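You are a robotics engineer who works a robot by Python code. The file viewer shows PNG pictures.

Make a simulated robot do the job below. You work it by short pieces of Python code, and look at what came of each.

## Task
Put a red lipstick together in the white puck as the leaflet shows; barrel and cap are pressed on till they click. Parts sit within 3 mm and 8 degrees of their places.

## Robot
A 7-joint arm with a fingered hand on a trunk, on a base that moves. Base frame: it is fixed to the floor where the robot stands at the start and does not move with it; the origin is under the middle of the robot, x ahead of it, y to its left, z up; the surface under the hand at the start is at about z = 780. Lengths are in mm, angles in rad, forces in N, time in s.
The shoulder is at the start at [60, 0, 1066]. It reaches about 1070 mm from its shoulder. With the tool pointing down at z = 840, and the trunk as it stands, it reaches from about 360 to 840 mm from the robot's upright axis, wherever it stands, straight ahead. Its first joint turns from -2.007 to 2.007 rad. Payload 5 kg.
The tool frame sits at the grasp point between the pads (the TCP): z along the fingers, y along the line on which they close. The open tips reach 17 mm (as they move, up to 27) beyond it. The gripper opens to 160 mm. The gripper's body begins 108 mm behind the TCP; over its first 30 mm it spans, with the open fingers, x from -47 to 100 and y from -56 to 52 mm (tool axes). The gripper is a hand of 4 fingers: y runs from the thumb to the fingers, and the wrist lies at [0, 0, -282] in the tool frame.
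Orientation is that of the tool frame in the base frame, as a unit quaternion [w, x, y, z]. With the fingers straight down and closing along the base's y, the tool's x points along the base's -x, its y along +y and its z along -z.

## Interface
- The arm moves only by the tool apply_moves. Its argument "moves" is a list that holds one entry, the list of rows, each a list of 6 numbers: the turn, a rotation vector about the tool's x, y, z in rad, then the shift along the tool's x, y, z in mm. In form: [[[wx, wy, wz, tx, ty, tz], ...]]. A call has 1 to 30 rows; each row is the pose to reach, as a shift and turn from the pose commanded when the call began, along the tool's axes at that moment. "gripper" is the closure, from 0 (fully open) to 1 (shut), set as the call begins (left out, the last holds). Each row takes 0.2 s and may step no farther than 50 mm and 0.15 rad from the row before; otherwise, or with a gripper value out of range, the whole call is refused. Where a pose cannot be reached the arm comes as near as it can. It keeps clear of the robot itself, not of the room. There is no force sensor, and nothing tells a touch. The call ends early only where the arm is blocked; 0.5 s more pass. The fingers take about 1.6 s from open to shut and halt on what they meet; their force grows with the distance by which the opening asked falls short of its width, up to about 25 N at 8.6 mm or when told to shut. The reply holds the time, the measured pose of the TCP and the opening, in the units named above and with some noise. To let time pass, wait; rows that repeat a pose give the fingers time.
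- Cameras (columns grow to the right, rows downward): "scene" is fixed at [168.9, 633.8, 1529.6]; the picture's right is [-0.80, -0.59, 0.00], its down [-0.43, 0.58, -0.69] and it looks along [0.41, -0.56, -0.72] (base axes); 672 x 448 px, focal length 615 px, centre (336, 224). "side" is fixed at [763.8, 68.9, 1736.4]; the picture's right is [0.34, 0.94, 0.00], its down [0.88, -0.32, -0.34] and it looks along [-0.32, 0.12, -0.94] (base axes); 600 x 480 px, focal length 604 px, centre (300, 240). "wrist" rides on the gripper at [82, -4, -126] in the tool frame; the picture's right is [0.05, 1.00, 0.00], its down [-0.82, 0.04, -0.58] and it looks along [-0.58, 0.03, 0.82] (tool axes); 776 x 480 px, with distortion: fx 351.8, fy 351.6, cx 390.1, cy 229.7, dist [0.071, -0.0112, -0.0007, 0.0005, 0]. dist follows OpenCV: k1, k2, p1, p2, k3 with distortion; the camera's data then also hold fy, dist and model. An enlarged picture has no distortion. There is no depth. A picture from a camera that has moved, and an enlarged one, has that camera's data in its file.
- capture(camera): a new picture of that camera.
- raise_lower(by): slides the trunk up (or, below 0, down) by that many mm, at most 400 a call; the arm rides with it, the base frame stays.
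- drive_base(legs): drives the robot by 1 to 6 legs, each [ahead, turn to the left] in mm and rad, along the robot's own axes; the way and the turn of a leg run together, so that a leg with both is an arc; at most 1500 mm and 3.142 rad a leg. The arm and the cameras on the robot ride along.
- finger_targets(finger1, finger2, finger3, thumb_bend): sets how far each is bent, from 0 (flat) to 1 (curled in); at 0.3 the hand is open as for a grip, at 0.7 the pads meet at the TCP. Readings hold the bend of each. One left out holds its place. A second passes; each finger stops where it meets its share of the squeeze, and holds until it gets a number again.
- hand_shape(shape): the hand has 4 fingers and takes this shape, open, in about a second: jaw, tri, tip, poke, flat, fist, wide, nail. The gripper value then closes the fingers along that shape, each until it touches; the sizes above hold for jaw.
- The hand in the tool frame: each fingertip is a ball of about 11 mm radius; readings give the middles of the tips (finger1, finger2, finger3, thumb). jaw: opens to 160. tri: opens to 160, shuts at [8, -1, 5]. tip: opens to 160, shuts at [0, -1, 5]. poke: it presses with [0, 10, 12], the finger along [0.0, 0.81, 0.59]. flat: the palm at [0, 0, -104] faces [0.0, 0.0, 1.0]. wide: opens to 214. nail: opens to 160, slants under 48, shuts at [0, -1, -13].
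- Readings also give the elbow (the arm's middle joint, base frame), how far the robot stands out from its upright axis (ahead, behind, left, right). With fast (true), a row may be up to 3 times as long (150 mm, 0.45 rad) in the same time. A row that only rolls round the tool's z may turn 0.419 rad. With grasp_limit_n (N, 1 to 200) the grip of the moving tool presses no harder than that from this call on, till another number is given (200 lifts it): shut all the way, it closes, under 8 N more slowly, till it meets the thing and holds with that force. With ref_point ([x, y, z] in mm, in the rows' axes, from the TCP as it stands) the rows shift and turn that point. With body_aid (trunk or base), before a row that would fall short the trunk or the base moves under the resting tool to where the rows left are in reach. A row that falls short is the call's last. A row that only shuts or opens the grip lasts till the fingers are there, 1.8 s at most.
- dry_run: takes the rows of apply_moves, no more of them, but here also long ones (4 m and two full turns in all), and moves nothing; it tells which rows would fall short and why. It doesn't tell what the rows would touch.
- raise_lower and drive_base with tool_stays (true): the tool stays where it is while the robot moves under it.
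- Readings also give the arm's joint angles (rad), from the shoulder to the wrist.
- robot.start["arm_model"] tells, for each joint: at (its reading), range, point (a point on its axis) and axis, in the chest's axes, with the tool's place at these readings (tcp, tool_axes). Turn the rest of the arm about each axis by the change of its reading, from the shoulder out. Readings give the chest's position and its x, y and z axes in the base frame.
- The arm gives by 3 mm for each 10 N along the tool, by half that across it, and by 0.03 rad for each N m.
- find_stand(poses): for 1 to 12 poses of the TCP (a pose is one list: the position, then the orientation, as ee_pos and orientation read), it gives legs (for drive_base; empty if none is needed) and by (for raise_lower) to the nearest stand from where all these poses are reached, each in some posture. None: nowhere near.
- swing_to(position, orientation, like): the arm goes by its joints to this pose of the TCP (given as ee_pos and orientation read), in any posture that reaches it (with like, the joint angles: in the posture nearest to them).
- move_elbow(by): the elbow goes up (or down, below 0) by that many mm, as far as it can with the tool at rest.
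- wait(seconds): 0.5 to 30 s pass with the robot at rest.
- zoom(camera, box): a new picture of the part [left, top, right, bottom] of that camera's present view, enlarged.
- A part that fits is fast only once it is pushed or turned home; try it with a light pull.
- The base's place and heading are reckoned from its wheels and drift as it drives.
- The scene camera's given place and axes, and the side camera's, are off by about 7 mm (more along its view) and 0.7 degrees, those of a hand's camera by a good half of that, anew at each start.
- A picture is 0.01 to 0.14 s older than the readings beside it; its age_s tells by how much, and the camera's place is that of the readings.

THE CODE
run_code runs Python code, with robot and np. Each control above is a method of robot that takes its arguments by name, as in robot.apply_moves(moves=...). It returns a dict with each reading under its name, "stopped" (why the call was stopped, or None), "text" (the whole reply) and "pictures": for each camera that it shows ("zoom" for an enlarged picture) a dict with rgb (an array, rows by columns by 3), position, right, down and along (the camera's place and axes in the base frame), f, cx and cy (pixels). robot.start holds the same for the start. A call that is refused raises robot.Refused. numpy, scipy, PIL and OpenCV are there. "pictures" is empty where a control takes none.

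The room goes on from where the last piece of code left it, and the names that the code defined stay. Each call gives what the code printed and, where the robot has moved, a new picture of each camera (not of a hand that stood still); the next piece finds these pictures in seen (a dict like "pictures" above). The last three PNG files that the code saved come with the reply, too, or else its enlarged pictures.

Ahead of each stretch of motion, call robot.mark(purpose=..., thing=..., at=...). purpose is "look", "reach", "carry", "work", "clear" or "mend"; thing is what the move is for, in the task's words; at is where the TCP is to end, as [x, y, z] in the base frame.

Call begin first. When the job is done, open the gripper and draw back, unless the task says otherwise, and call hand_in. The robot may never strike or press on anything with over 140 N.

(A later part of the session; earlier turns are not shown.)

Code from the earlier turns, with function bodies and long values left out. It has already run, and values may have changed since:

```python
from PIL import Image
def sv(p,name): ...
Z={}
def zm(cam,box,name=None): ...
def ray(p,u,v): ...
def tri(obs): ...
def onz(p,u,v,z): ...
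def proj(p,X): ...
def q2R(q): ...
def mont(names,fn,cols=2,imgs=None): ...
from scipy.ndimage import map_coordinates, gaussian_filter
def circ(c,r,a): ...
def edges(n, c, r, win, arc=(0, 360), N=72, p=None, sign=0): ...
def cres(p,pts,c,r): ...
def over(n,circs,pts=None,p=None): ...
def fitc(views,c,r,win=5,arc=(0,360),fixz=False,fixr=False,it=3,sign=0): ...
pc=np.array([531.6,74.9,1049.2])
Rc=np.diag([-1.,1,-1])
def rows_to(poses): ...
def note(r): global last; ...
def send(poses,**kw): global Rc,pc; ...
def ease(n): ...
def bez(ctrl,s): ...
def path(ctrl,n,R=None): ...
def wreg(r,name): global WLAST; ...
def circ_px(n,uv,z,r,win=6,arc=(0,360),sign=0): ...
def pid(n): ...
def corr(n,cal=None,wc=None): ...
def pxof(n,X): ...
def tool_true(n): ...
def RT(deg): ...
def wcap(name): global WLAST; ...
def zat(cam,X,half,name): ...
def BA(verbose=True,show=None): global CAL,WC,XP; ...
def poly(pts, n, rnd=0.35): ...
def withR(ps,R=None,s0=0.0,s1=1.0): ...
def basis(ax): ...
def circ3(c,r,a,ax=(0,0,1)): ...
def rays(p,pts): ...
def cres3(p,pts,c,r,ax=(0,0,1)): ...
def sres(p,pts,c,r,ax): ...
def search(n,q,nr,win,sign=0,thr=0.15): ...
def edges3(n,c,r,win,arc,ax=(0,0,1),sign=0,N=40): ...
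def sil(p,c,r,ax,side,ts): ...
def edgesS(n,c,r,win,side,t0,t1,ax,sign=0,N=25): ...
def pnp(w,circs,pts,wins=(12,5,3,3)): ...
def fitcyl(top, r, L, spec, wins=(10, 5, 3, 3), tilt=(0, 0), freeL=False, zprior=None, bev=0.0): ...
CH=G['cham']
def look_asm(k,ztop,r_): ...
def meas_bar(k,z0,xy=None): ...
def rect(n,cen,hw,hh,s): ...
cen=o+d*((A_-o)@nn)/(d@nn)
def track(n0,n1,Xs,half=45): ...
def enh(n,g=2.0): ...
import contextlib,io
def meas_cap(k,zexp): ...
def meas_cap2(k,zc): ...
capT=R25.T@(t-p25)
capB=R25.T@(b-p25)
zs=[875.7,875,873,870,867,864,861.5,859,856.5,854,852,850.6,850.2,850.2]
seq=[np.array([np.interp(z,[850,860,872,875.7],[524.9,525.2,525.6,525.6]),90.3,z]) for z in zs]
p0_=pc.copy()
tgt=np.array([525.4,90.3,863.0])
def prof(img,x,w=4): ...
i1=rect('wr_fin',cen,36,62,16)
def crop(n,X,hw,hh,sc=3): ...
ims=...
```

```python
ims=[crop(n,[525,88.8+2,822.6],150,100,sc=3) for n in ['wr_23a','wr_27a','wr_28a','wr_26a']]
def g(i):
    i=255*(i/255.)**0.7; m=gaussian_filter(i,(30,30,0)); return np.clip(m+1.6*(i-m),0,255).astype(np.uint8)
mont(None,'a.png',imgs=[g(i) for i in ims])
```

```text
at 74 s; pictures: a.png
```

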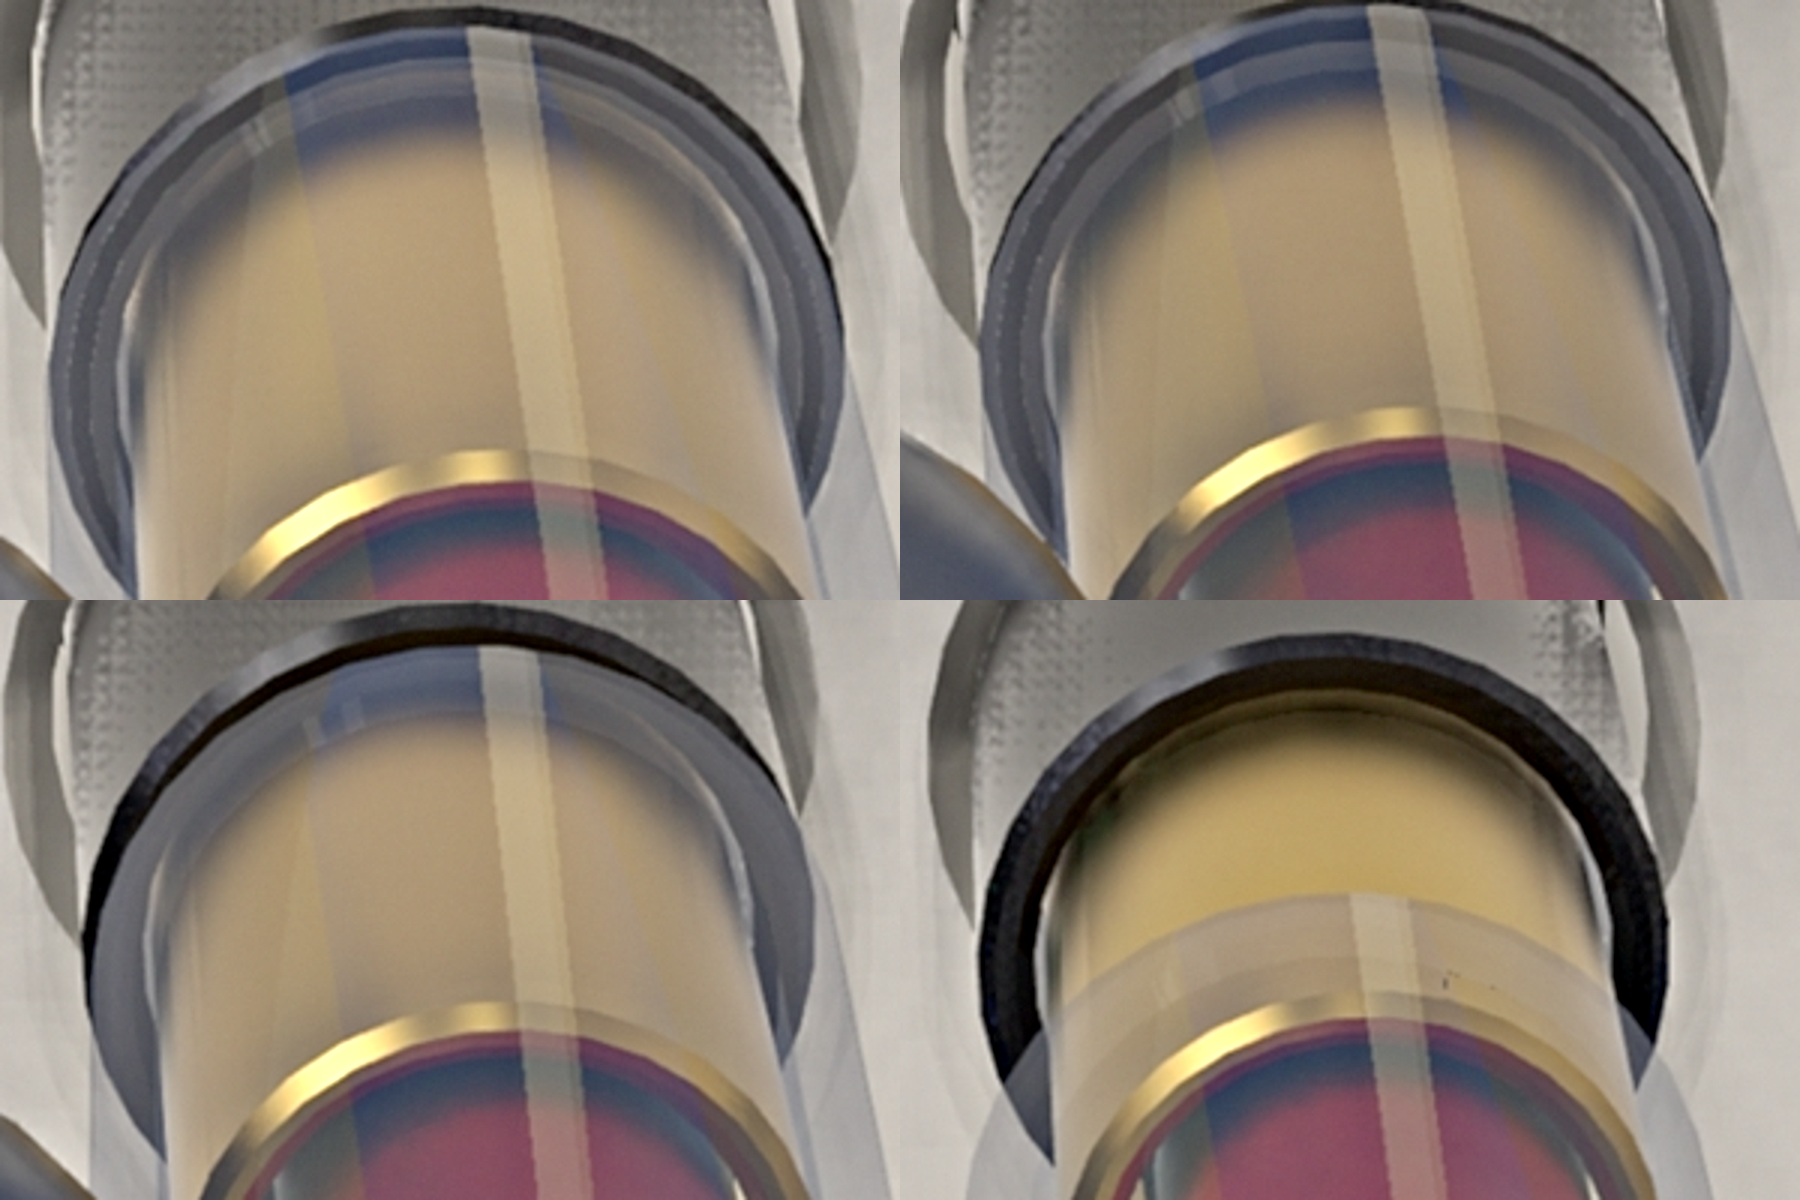

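```python
p0_=pc.copy(); top=np.array([525.6,89.9,902.0]); tgt=np.array([525.6,89.9,884.0])
seq=[p0_+(top-p0_)*s for s in ease(8)]+[top+(tgt-top)*s for s in ease(6)]
robot.mark(purpose='mend',thing='clear cap',at=tgt.tolist())
r=send([(p,Rc) for p in seq],gripper=1.0,grasp_limit_n=12)
def meas_hover(k,zc):
    w='wr_%d'%k; s='sc_%d'%k; t0=np.array([524.7,88.7,zc])
    wcap(w)
    zat('wrist',t0-[0,0,40],34,w+'a');zat('wrist',t0-[0,0,8],40,w+'b');zat('wrist',CH[0],40,w+'c');zat('scene',t0-[0,0,24],22,s);zat('scene',t0-[0,0,42],14,s+'b')
    cs=[(w+'c',CH[0],CH[1],(-95,95),1)]
    with contextlib.redirect_stdout(io.StringIO()): pnp(w,cs,[],wins=(18,8))
    pt,Rt=pnp(w,cs+[(w+'c',np.array([525.0,88.85,806.5]),25.9,(60,85),0),(w+'c',np.array([525.0,88.85,806.5]),25.9,(-85,-60),0)],[],wins=(5,3,3))
    t1=pt+Rt@capT; b1=pt+Rt@capB; print('rigid',t1,b1)
    tb,_,_=fitcyl([525.2,89.1,841.6],7.93,46,[(w+'a','top',(40,100),0),(w+'a','top',(-100,-40),0),(s+'b','top',(-90,90),-1)],wins=(7,4,3),zprior=(841.55,0.1))
    spec=[(w+'b','top',(130,230),0),(w+'a','sil',(-37,-25),0,1),(w+'a','sil',(-37,-25),0,-1),(s,'top',(110,230),0),(s+'b','bot',(55,90),0),(s+'b','bot',(-90,-60),0),(s,'sil',(-34,-16),0,-1)]
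    d=t1-b1
    t,ax,b=fitcyl(t1,9.9,39.9,spec,wins=(7,5,4,3),tilt=d[:2]/d[2])
    print('bottom from barrel top',b-tb,'top',t-tb)
    return t,ax,b,tb
t,ax,b,tb=meas_hover(29,886)
```

```text
t 77.1 cmd [525.6  89.9 884. ] ee [526.0, 90.4, 884.8] rot err [ 2.9  1.9 -1.3] w 15.5 stopped None 
 tips [[30.2, 95.0, 4.4], [-0.5, 16.5, 5.9], [-29.2, 94.8, 3.8], [0.0, -20.2, 4.3]] bend [0.27, 0.68, 0.27, 0.65] 
 q [-0.351, 0.314, -0.175, 2.07, -0.143, 0.81, -0.073] chest [-0.4, -0.2, 1066.1]
pnp wr_29 [-1.17 -0.08  1.67] [-0.37  0.6  -0.3 ] circ res [(40, 0.008), (40, -0.014), (36, 0.008)] pts []
  tool [525.88  90.79 885.79] off [0.28 0.89 1.79] rot [-0.78  2.35 -2.83]
rigid [525.39  89.12 887.2 ] [525.25  89.58 847.31]
cyl top [525.1   89.27 841.54] bottom [525.54  90.22 795.56] tilt deg (x,y) [-0.55 -1.18] L 46.00 [(40, 0.01), (40, 0.03), (36, 0.01)]
cyl top [524.97  89.34 887.89] bottom [525.73  89.52 848.  ] tilt deg (x,y) [-1.1  -0.26] L 39.90 [(40, -0.0), (21, 0.03), (11, 0.19), (40, 0.01), (38, 0.03), (40, 0.02), (25, 0.02)]
bottom from barrel top [0.63 0.25 6.46] top [-0.13  0.06 46.35]
at 77 s; pictures: scene, wrist, side, fit.png
```

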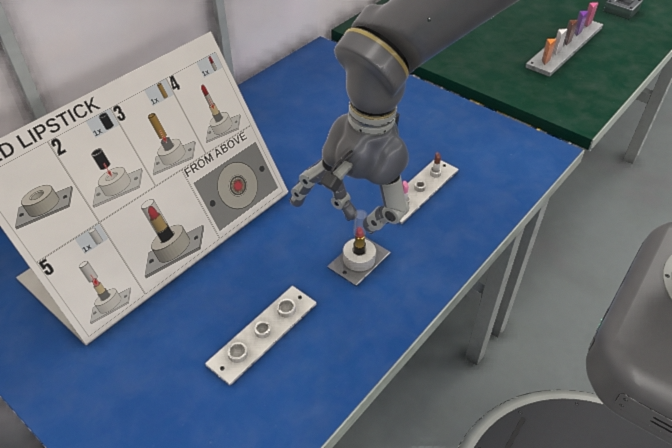

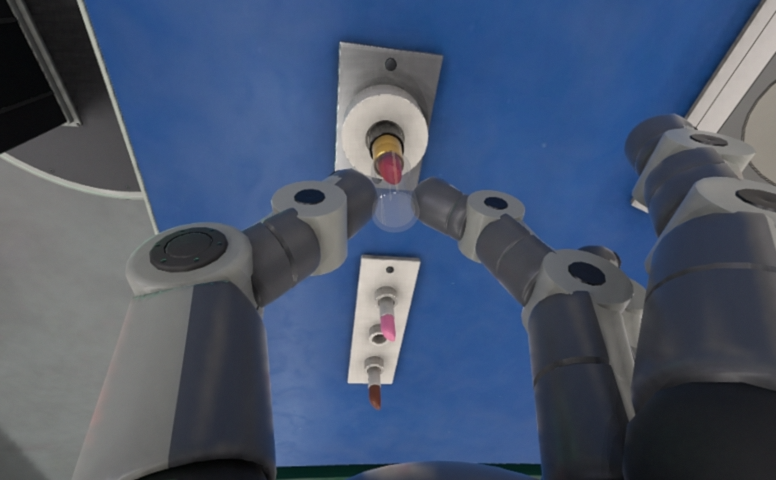

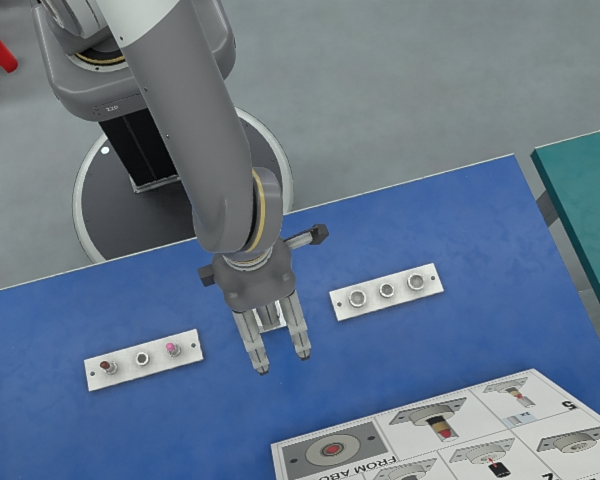

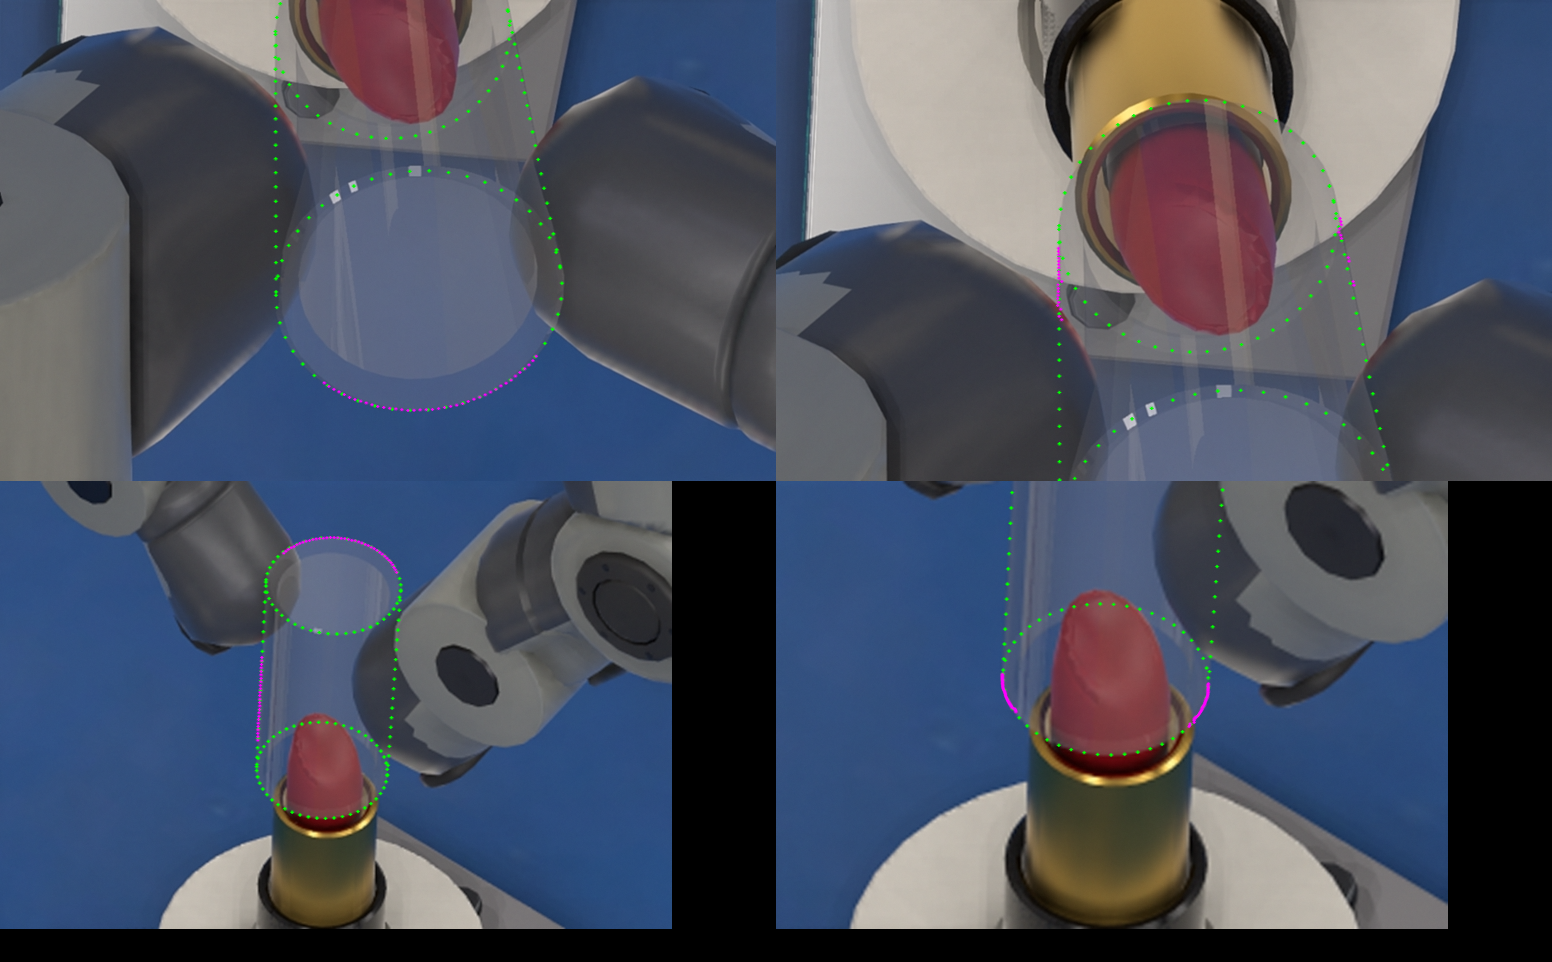

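```python
zs=[883.2,881.3,879,876.5,873.5,870,866.5,863.5,861.5,860.3,859.8]
seq=[np.array([525.3,89.8,z]) for z in zs]
robot.mark(purpose='mend',thing='clear cap',at=seq[-1].tolist())
r=send([(p,Rc) for p in seq])
def meas_seat(k,zc):
    w='wr_%d'%k; s='sc_%d'%k; t0=np.array([524.8,88.7,zc])
    wcap(w)
    zat('wrist',[524.9,92,824],22,w+'z');zat('wrist',t0-[0,0,36],38,w+'a');zat('wrist',t0-[0,0,8],40,w+'b');zat('wrist',CH[0],40,w+'c');zat('scene',t0-[0,0,24],22,s);zat('scene',[524.8,88.7,830],14,s+'b')
    cs=[(w+'c',CH[0],CH[1],(-95,95),1)]
    with contextlib.redirect_stdout(io.StringIO()): pnp(w,cs,[],wins=(18,8))
    pt,Rt=pnp(w,cs+[(w+'c',np.array([525.0,88.85,806.5]),25.9,(60,85),0),(w+'c',np.array([525.0,88.85,806.5]),25.9,(-85,-60),0)],[],wins=(5,3,3))
    t1=pt+Rt@capT; print('rigid',t1)
    with contextlib.redirect_stdout(io.StringIO()): t,ax,b=fitcyl([t1[0],t1[1],zc],9.9,39.9,[(w+'b','top',(140,220),0),(s,'top',(110,230),0)],wins=(14,6,4,3))
    spec=[(w+'b','top',(140,220),0),(s,'top',(110,230),0),(s,'sil',(-30,-14),0,-1),(w+'a','sil',(-34,-24),0,1),(w+'a','sil',(-34,-26),0,-1)]
    t,ax,b=fitcyl(t,9.9,39.9,spec,wins=(5,4,3),tilt=(t[:2]-[525,88.85])/70)
    mont(None,'b.png',imgs=[g(np.asarray(Z[w+'z']['rgb']).astype(float)),over(s+'b',[([524.9,88.8,822.1],9.9)])])
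    return t,ax,b
p29,R29=tool_true('wr_29'); capT=R29.T@(t-p29); capB=R29.T@(b-p29)
t,ax,b=meas_seat(30,863)
```

```text
t 79.5 cmd [525.3  89.8 859.8] ee [525.5, 89.5, 859.2] rot err [ 1.5  0.5 -1.4] w 15.5 stopped None 
 tips [[30.2, 95.0, 4.4], [-0.5, 16.5, 5.9], [-29.2, 94.8, 3.8], [0.0, -20.2, 4.3]] bend [0.27, 0.68, 0.27, 0.65] 
 q [-0.342, 0.354, -0.166, 2.087, -0.113, 0.742, -0.065] chest [-0.4, -0.3, 1066.1]
pnp wr_30 [-0.45 -0.06  1.37] [-0.37  0.26 -0.14] circ res [(40, 0.001), (40, -0.016), (36, 0.015)] pts []
  tool [525.    89.95 862.13] off [-0.3   0.15  2.33] rot [ 0.09  2.18 -0.79]
rigid [524.09  88.49 864.23]
cyl top [524.38  87.86 863.71] bottom [524.72  89.82 823.86] tilt deg (x,y) [-0.49 -2.81] L 39.90 [(40, 0.08), (40, -0.06), (25, -0.02), (21, 0.03), (25, 0.03)]
at 79 s; pictures: scene, wrist, side, fit.png, b.png
```

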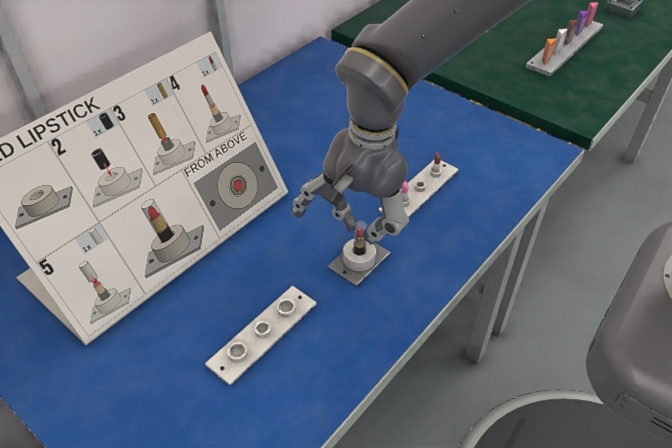

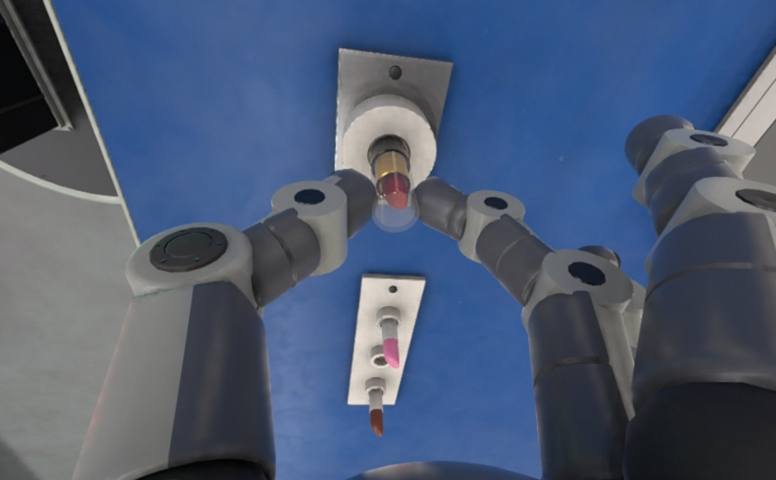

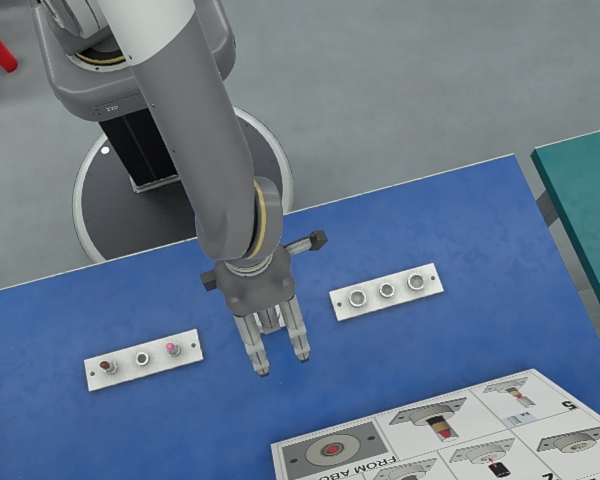

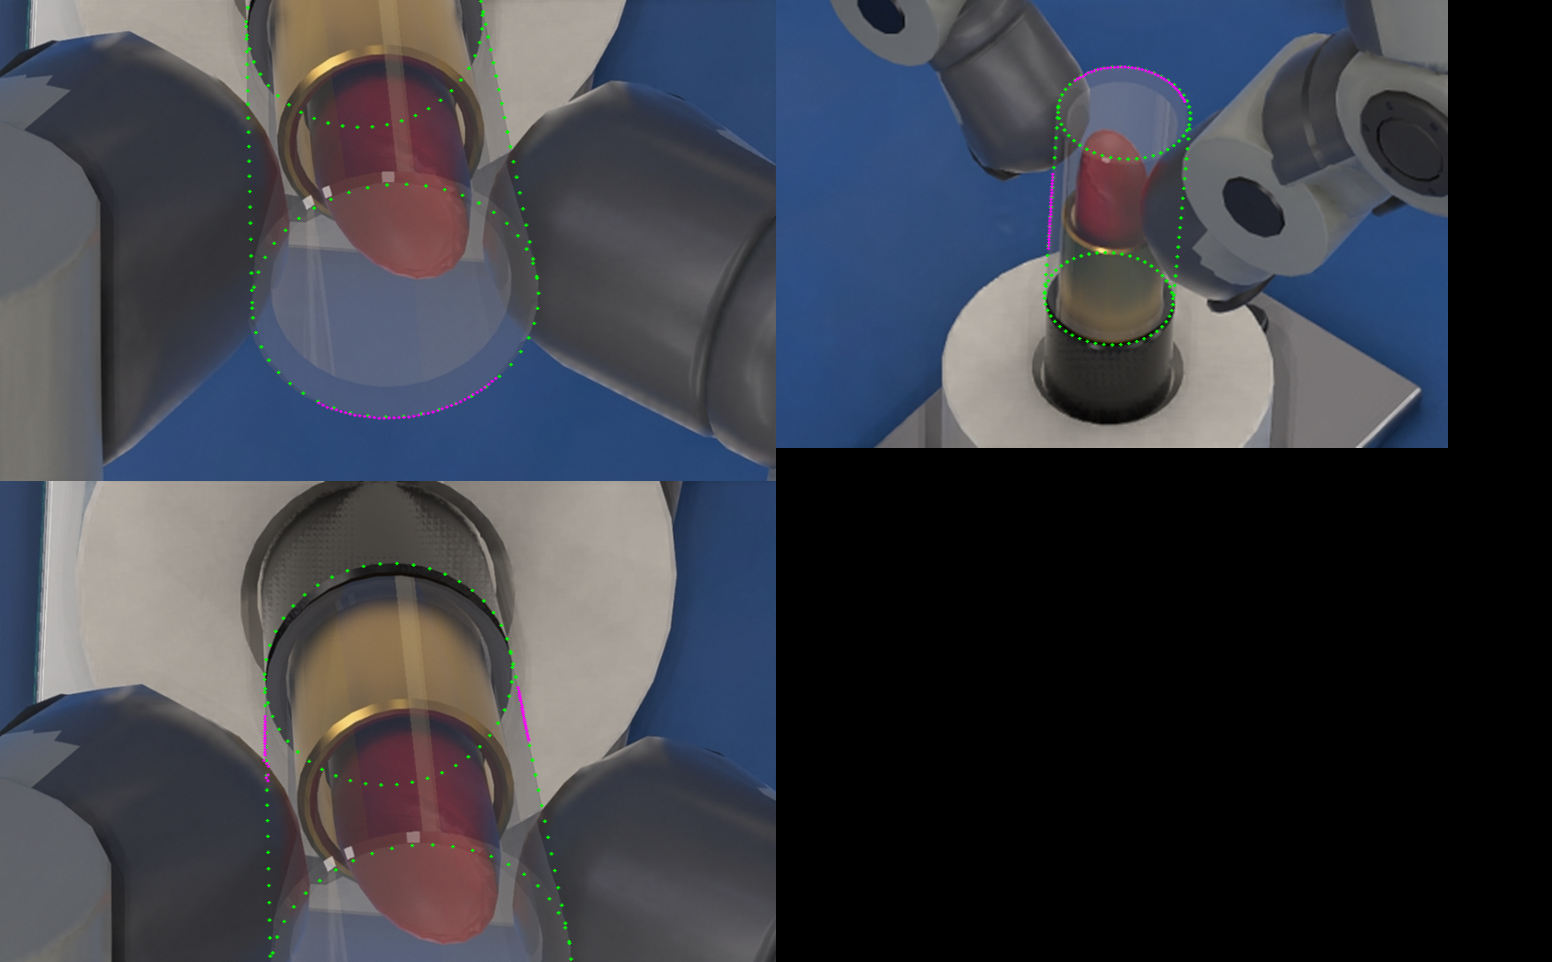

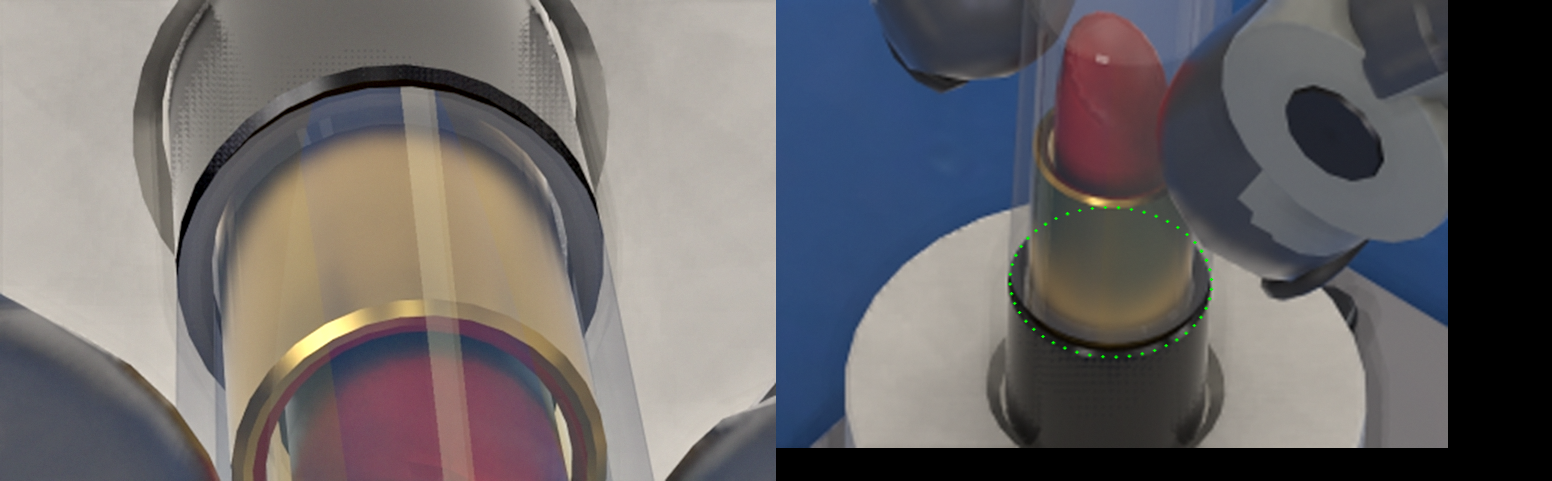

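```python
zs=[859.8,859.2,858.3,857.6,857.3]
seq=[np.array([525.3,90.1,z]) for z in zs]
robot.mark(purpose='work',thing='clear cap',at=seq[-1].tolist())
r=send([(p,Rc) for p in seq],gripper=1.0,grasp_limit_n=18)
t,ax,b=meas_seat(31,863)
```

```text
t 80.6 cmd [525.3  90.1 857.3] ee [526.4, 90.3, 859.4] rot err [ 1.5  0.5 -1.4] w 15.4 stopped None 
 tips [[30.2, 95.0, 4.4], [0.3, 15.1, 6.0], [-29.2, 94.8, 3.8], [0.2, -20.6, 2.5]] bend [0.27, 0.68, 0.27, 0.65] 
 q [-0.344, 0.36, -0.166, 2.086, -0.11, 0.735, -0.061] chest [-0.8, -0.3, 1066.2]
pnp wr_31 [-0.31 -0.31 -0.38] [ 0.02 -0.07 -0.12] circ res [(40, 0.007), (35, -0.014), (36, 0.013)] pts []
  tool [525.44  91.27 860.2 ] off [0.14 1.17 2.9 ] rot [-0.01 -0.14 -1.77]
rigid [524.53  89.82 862.3 ]
cyl top [524.78  89.94 863.23] bottom [525.18  89.81 823.34] tilt deg (x,y) [-0.58  0.18] L 39.90 [(40, 0.04), (40, -0.02), (25, -0.02), (11, 0.08), (25, 0.01)]
at 81 s; pictures: scene, wrist, side, fit.png, b.png
```

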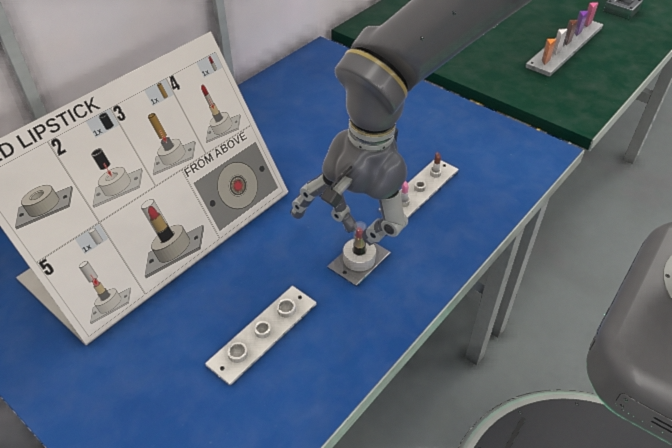

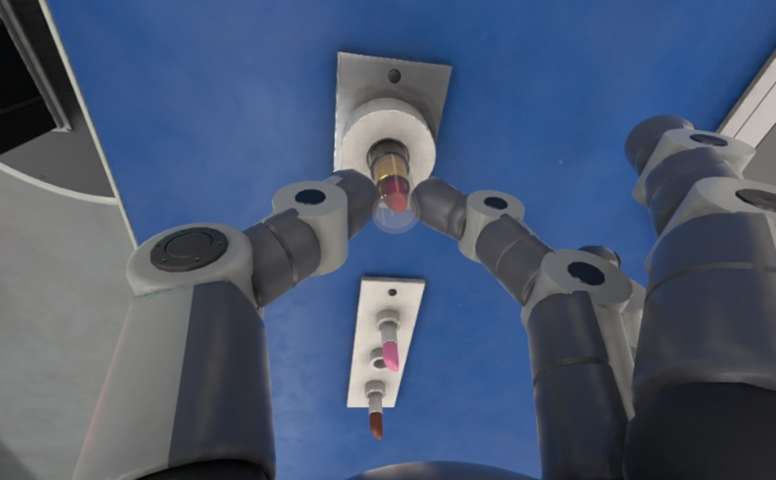

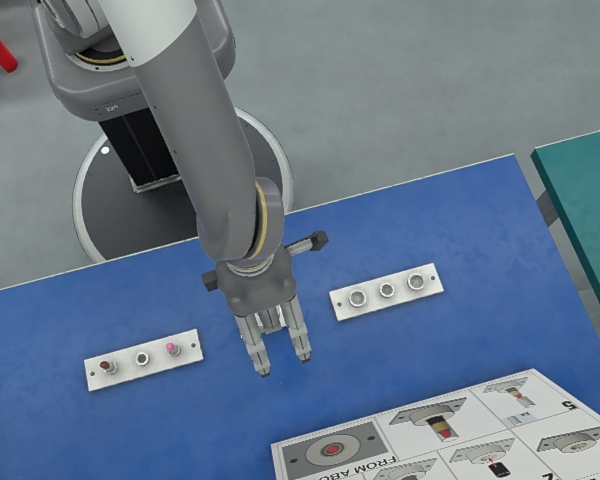

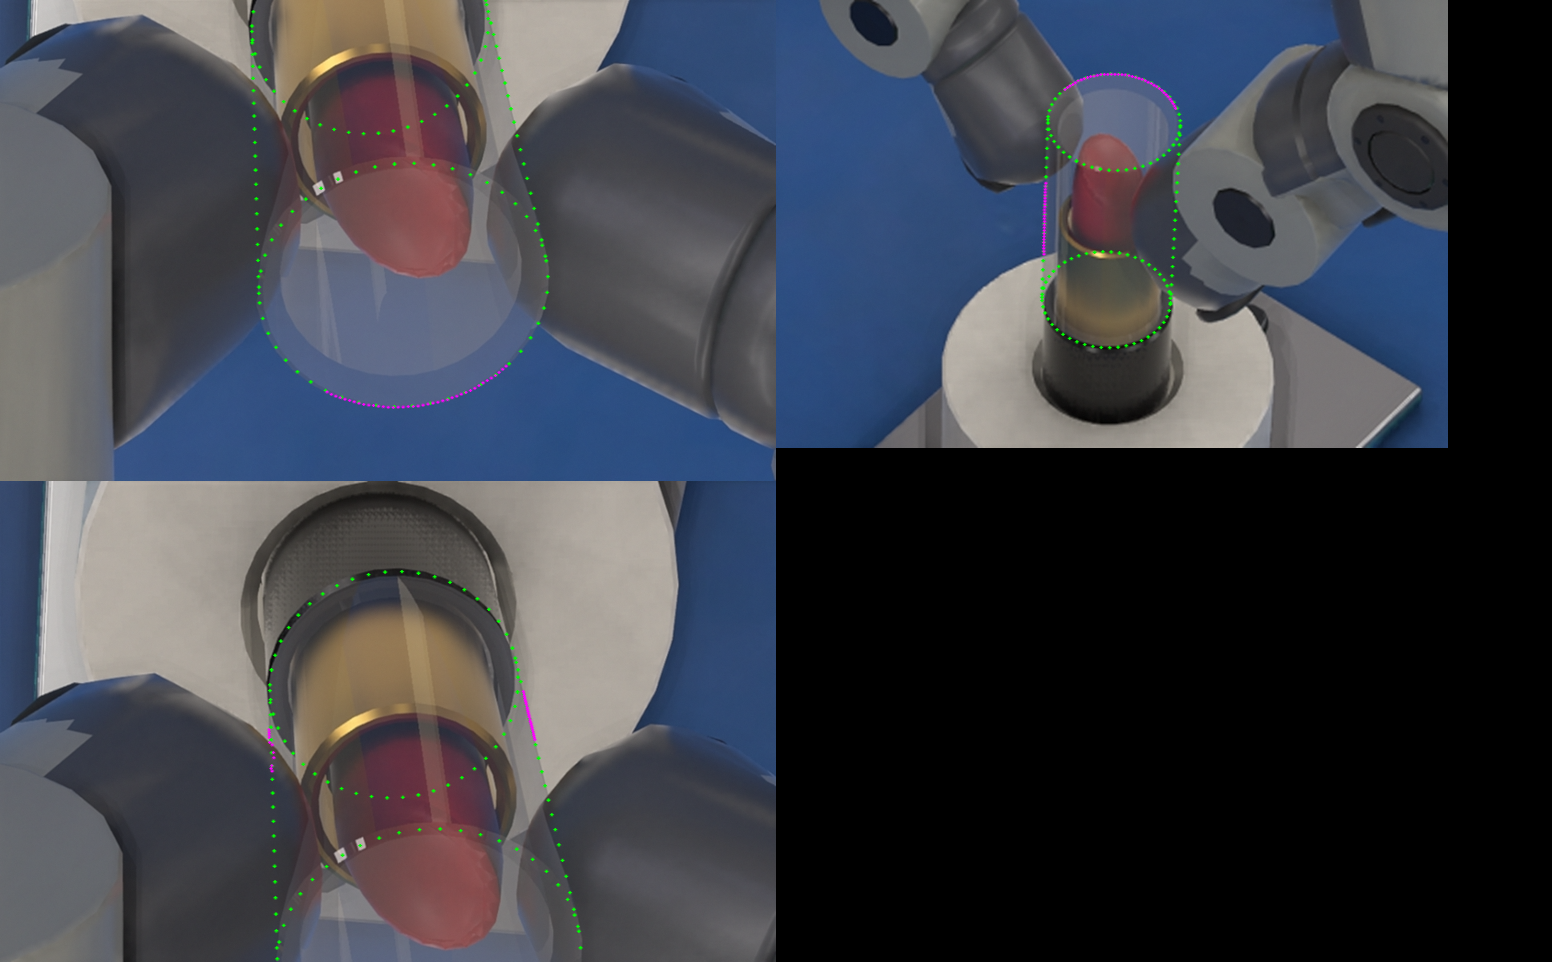

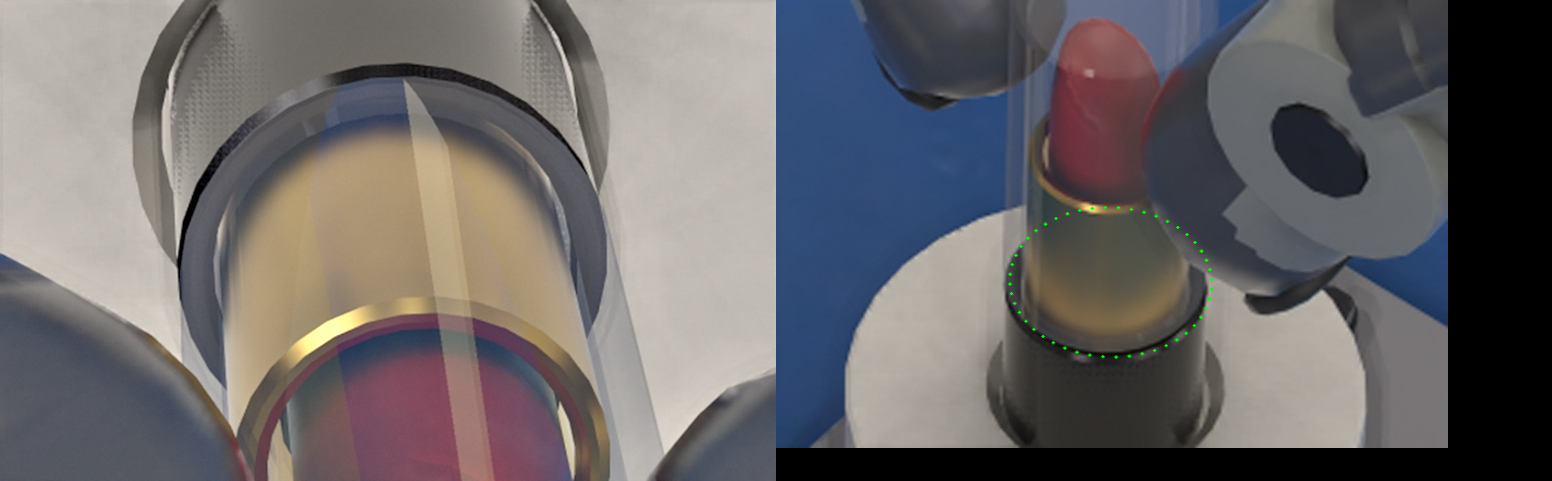

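```python
zs=[857.3,856.5,855,853,851,849,847.3,846,845.3,845.3]
seq=[np.array([np.interp(z,[845,857.3],[524.7,525.1]),np.interp(z,[845,857.3],[89.6,89.8]),z]) for z in zs]
robot.mark(purpose='work',thing='clear cap',at=seq[-1].tolist())
r=send([(p,Rc) for p in seq],gripper=1.0,grasp_limit_n=25)
t,ax,b=meas_seat(32,862.3)
```

```text
t 83.5 cmd [524.71  89.6  845.3 ] ee [526.2, 90.6, 847.3] rot err [ 2.8 -0.9  0.1] w 13.1 stopped None 
 tips [[30.2, 95.0, 4.4], [-0.2, 12.5, 4.7], [-29.2, 94.8, 3.8], [0.2, -17.3, 3.4]] bend [0.27, 0.7, 0.27, 0.66] 
 q [-0.34, 0.38, -0.161, 2.094, -0.096, 0.7, -0.056] chest [-0.5, -0.4, 1065.9]
pnp wr_32 [-0.29  0.95  1.55] [ 0.22  0.04 -0.04] circ res [(40, 0.009), (34, -0.019), (35, 0.01)] pts []
  tool [525.12  90.9  847.89] off [0.41 1.29 2.59] rot [ 0.49  0.59 -1.21]
rigid [524.21  89.44 849.99]
cyl top [523.2   88.29 861.22] bottom [524.7   87.35 821.35] tilt deg (x,y) [-2.14  1.35] L 39.90 [(25, 0.06), (40, -0.03), (17, 0.03), (5, -0.03)]
at 85 s; pictures: scene, wrist, side, fit.png, b.png
```

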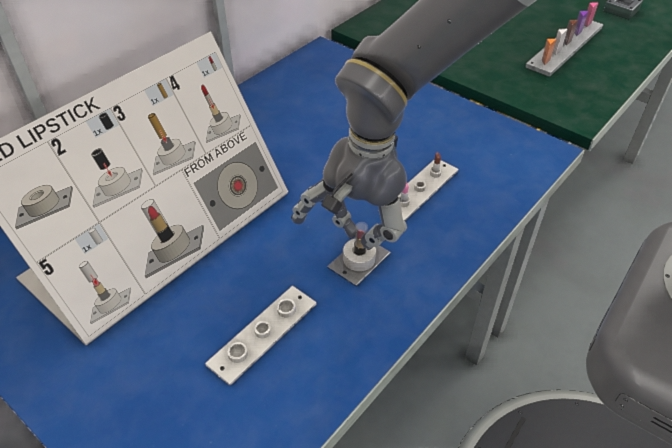

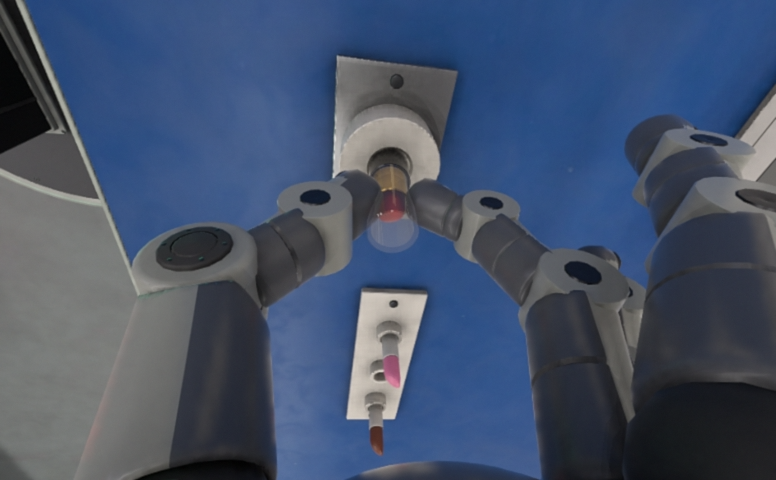

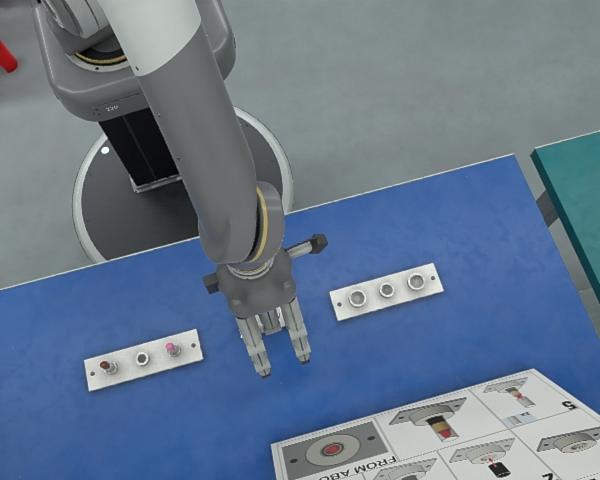

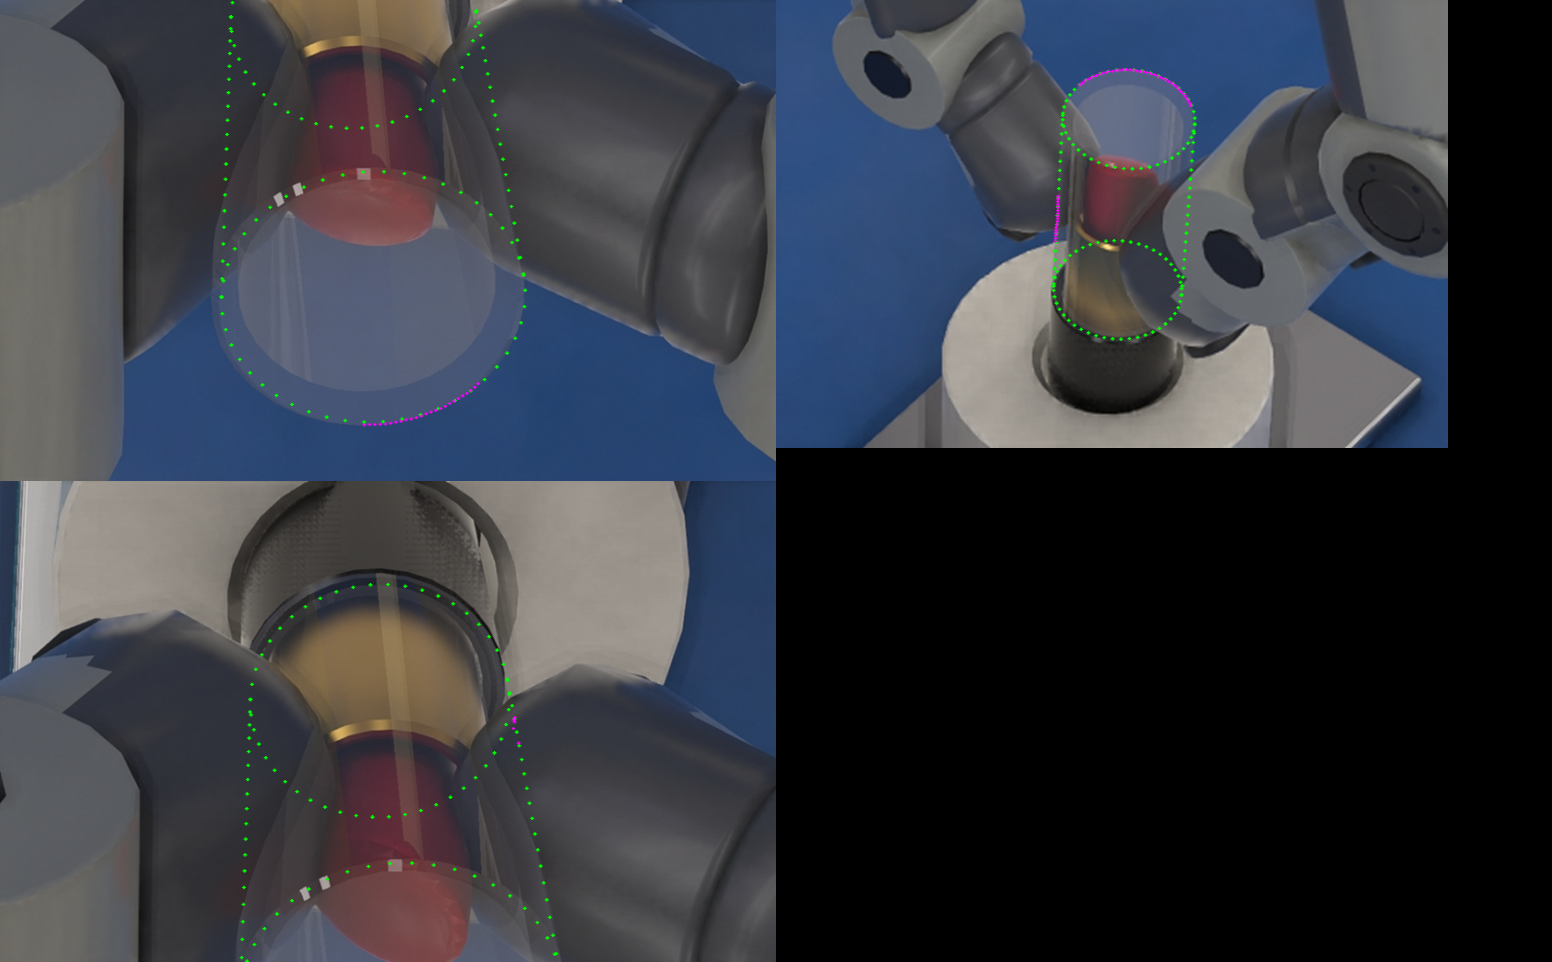

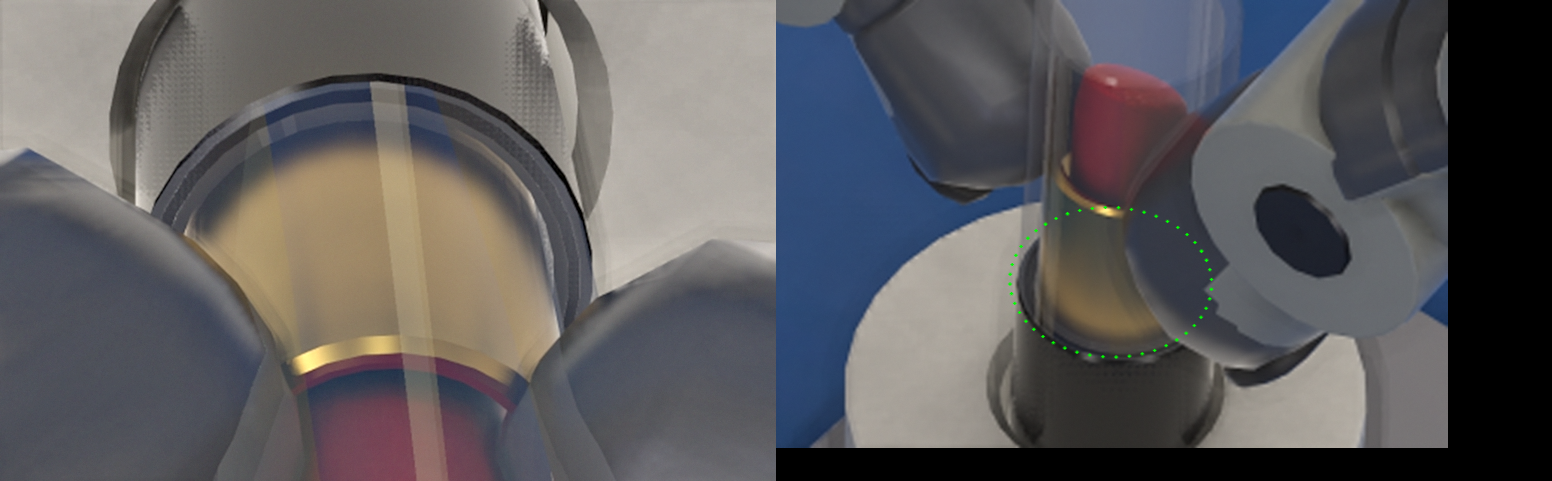

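```python
tgt=pc+[0,0,2.5]
robot.mark(purpose='mend',thing='clear cap',at=tgt.tolist())
r=send([(pc+[0,0,1.5],Rc),(tgt,Rc)],gripper=0.77,grasp_limit_n=10)
k=33; w='wr_33'; s='sc_33'
wcap(w)
zat('wrist',[524.9,92,824],22,w+'z');zat('wrist',[524.9,88.8,843],48,w+'a');zat('scene',[524.9,88.8,838],22,s);zat('scene',[524.8,88.7,830],14,s+'b')
mont(None,'a.png',imgs=[g(np.asarray(Z[w+'z']['rgb']).astype(float)),enh(w+'a',1.5),enh(s,1.5),over(s+'b',[([524.9,88.8,822.1],9.9)])])
```

```text
t 86.1 cmd [524.71  89.6  847.8 ] ee [524.1, 89.9, 848.8] rot err [1.4 0.5 0. ] w 24.1 stopped None 
 tips [[29.3, 96.9, 4.1], [-0.2, 18.9, 5.1], [-30.5, 96.9, 3.1], [0.3, -24.0, 4.1]] bend [0.25, 0.66, 0.25, 0.64] 
 q [-0.339, 0.379, -0.161, 2.094, -0.098, 0.705, -0.058] chest [-0.4, -0.3, 1066.0]
at 86 s; pictures: scene, wrist, side, a.png
```

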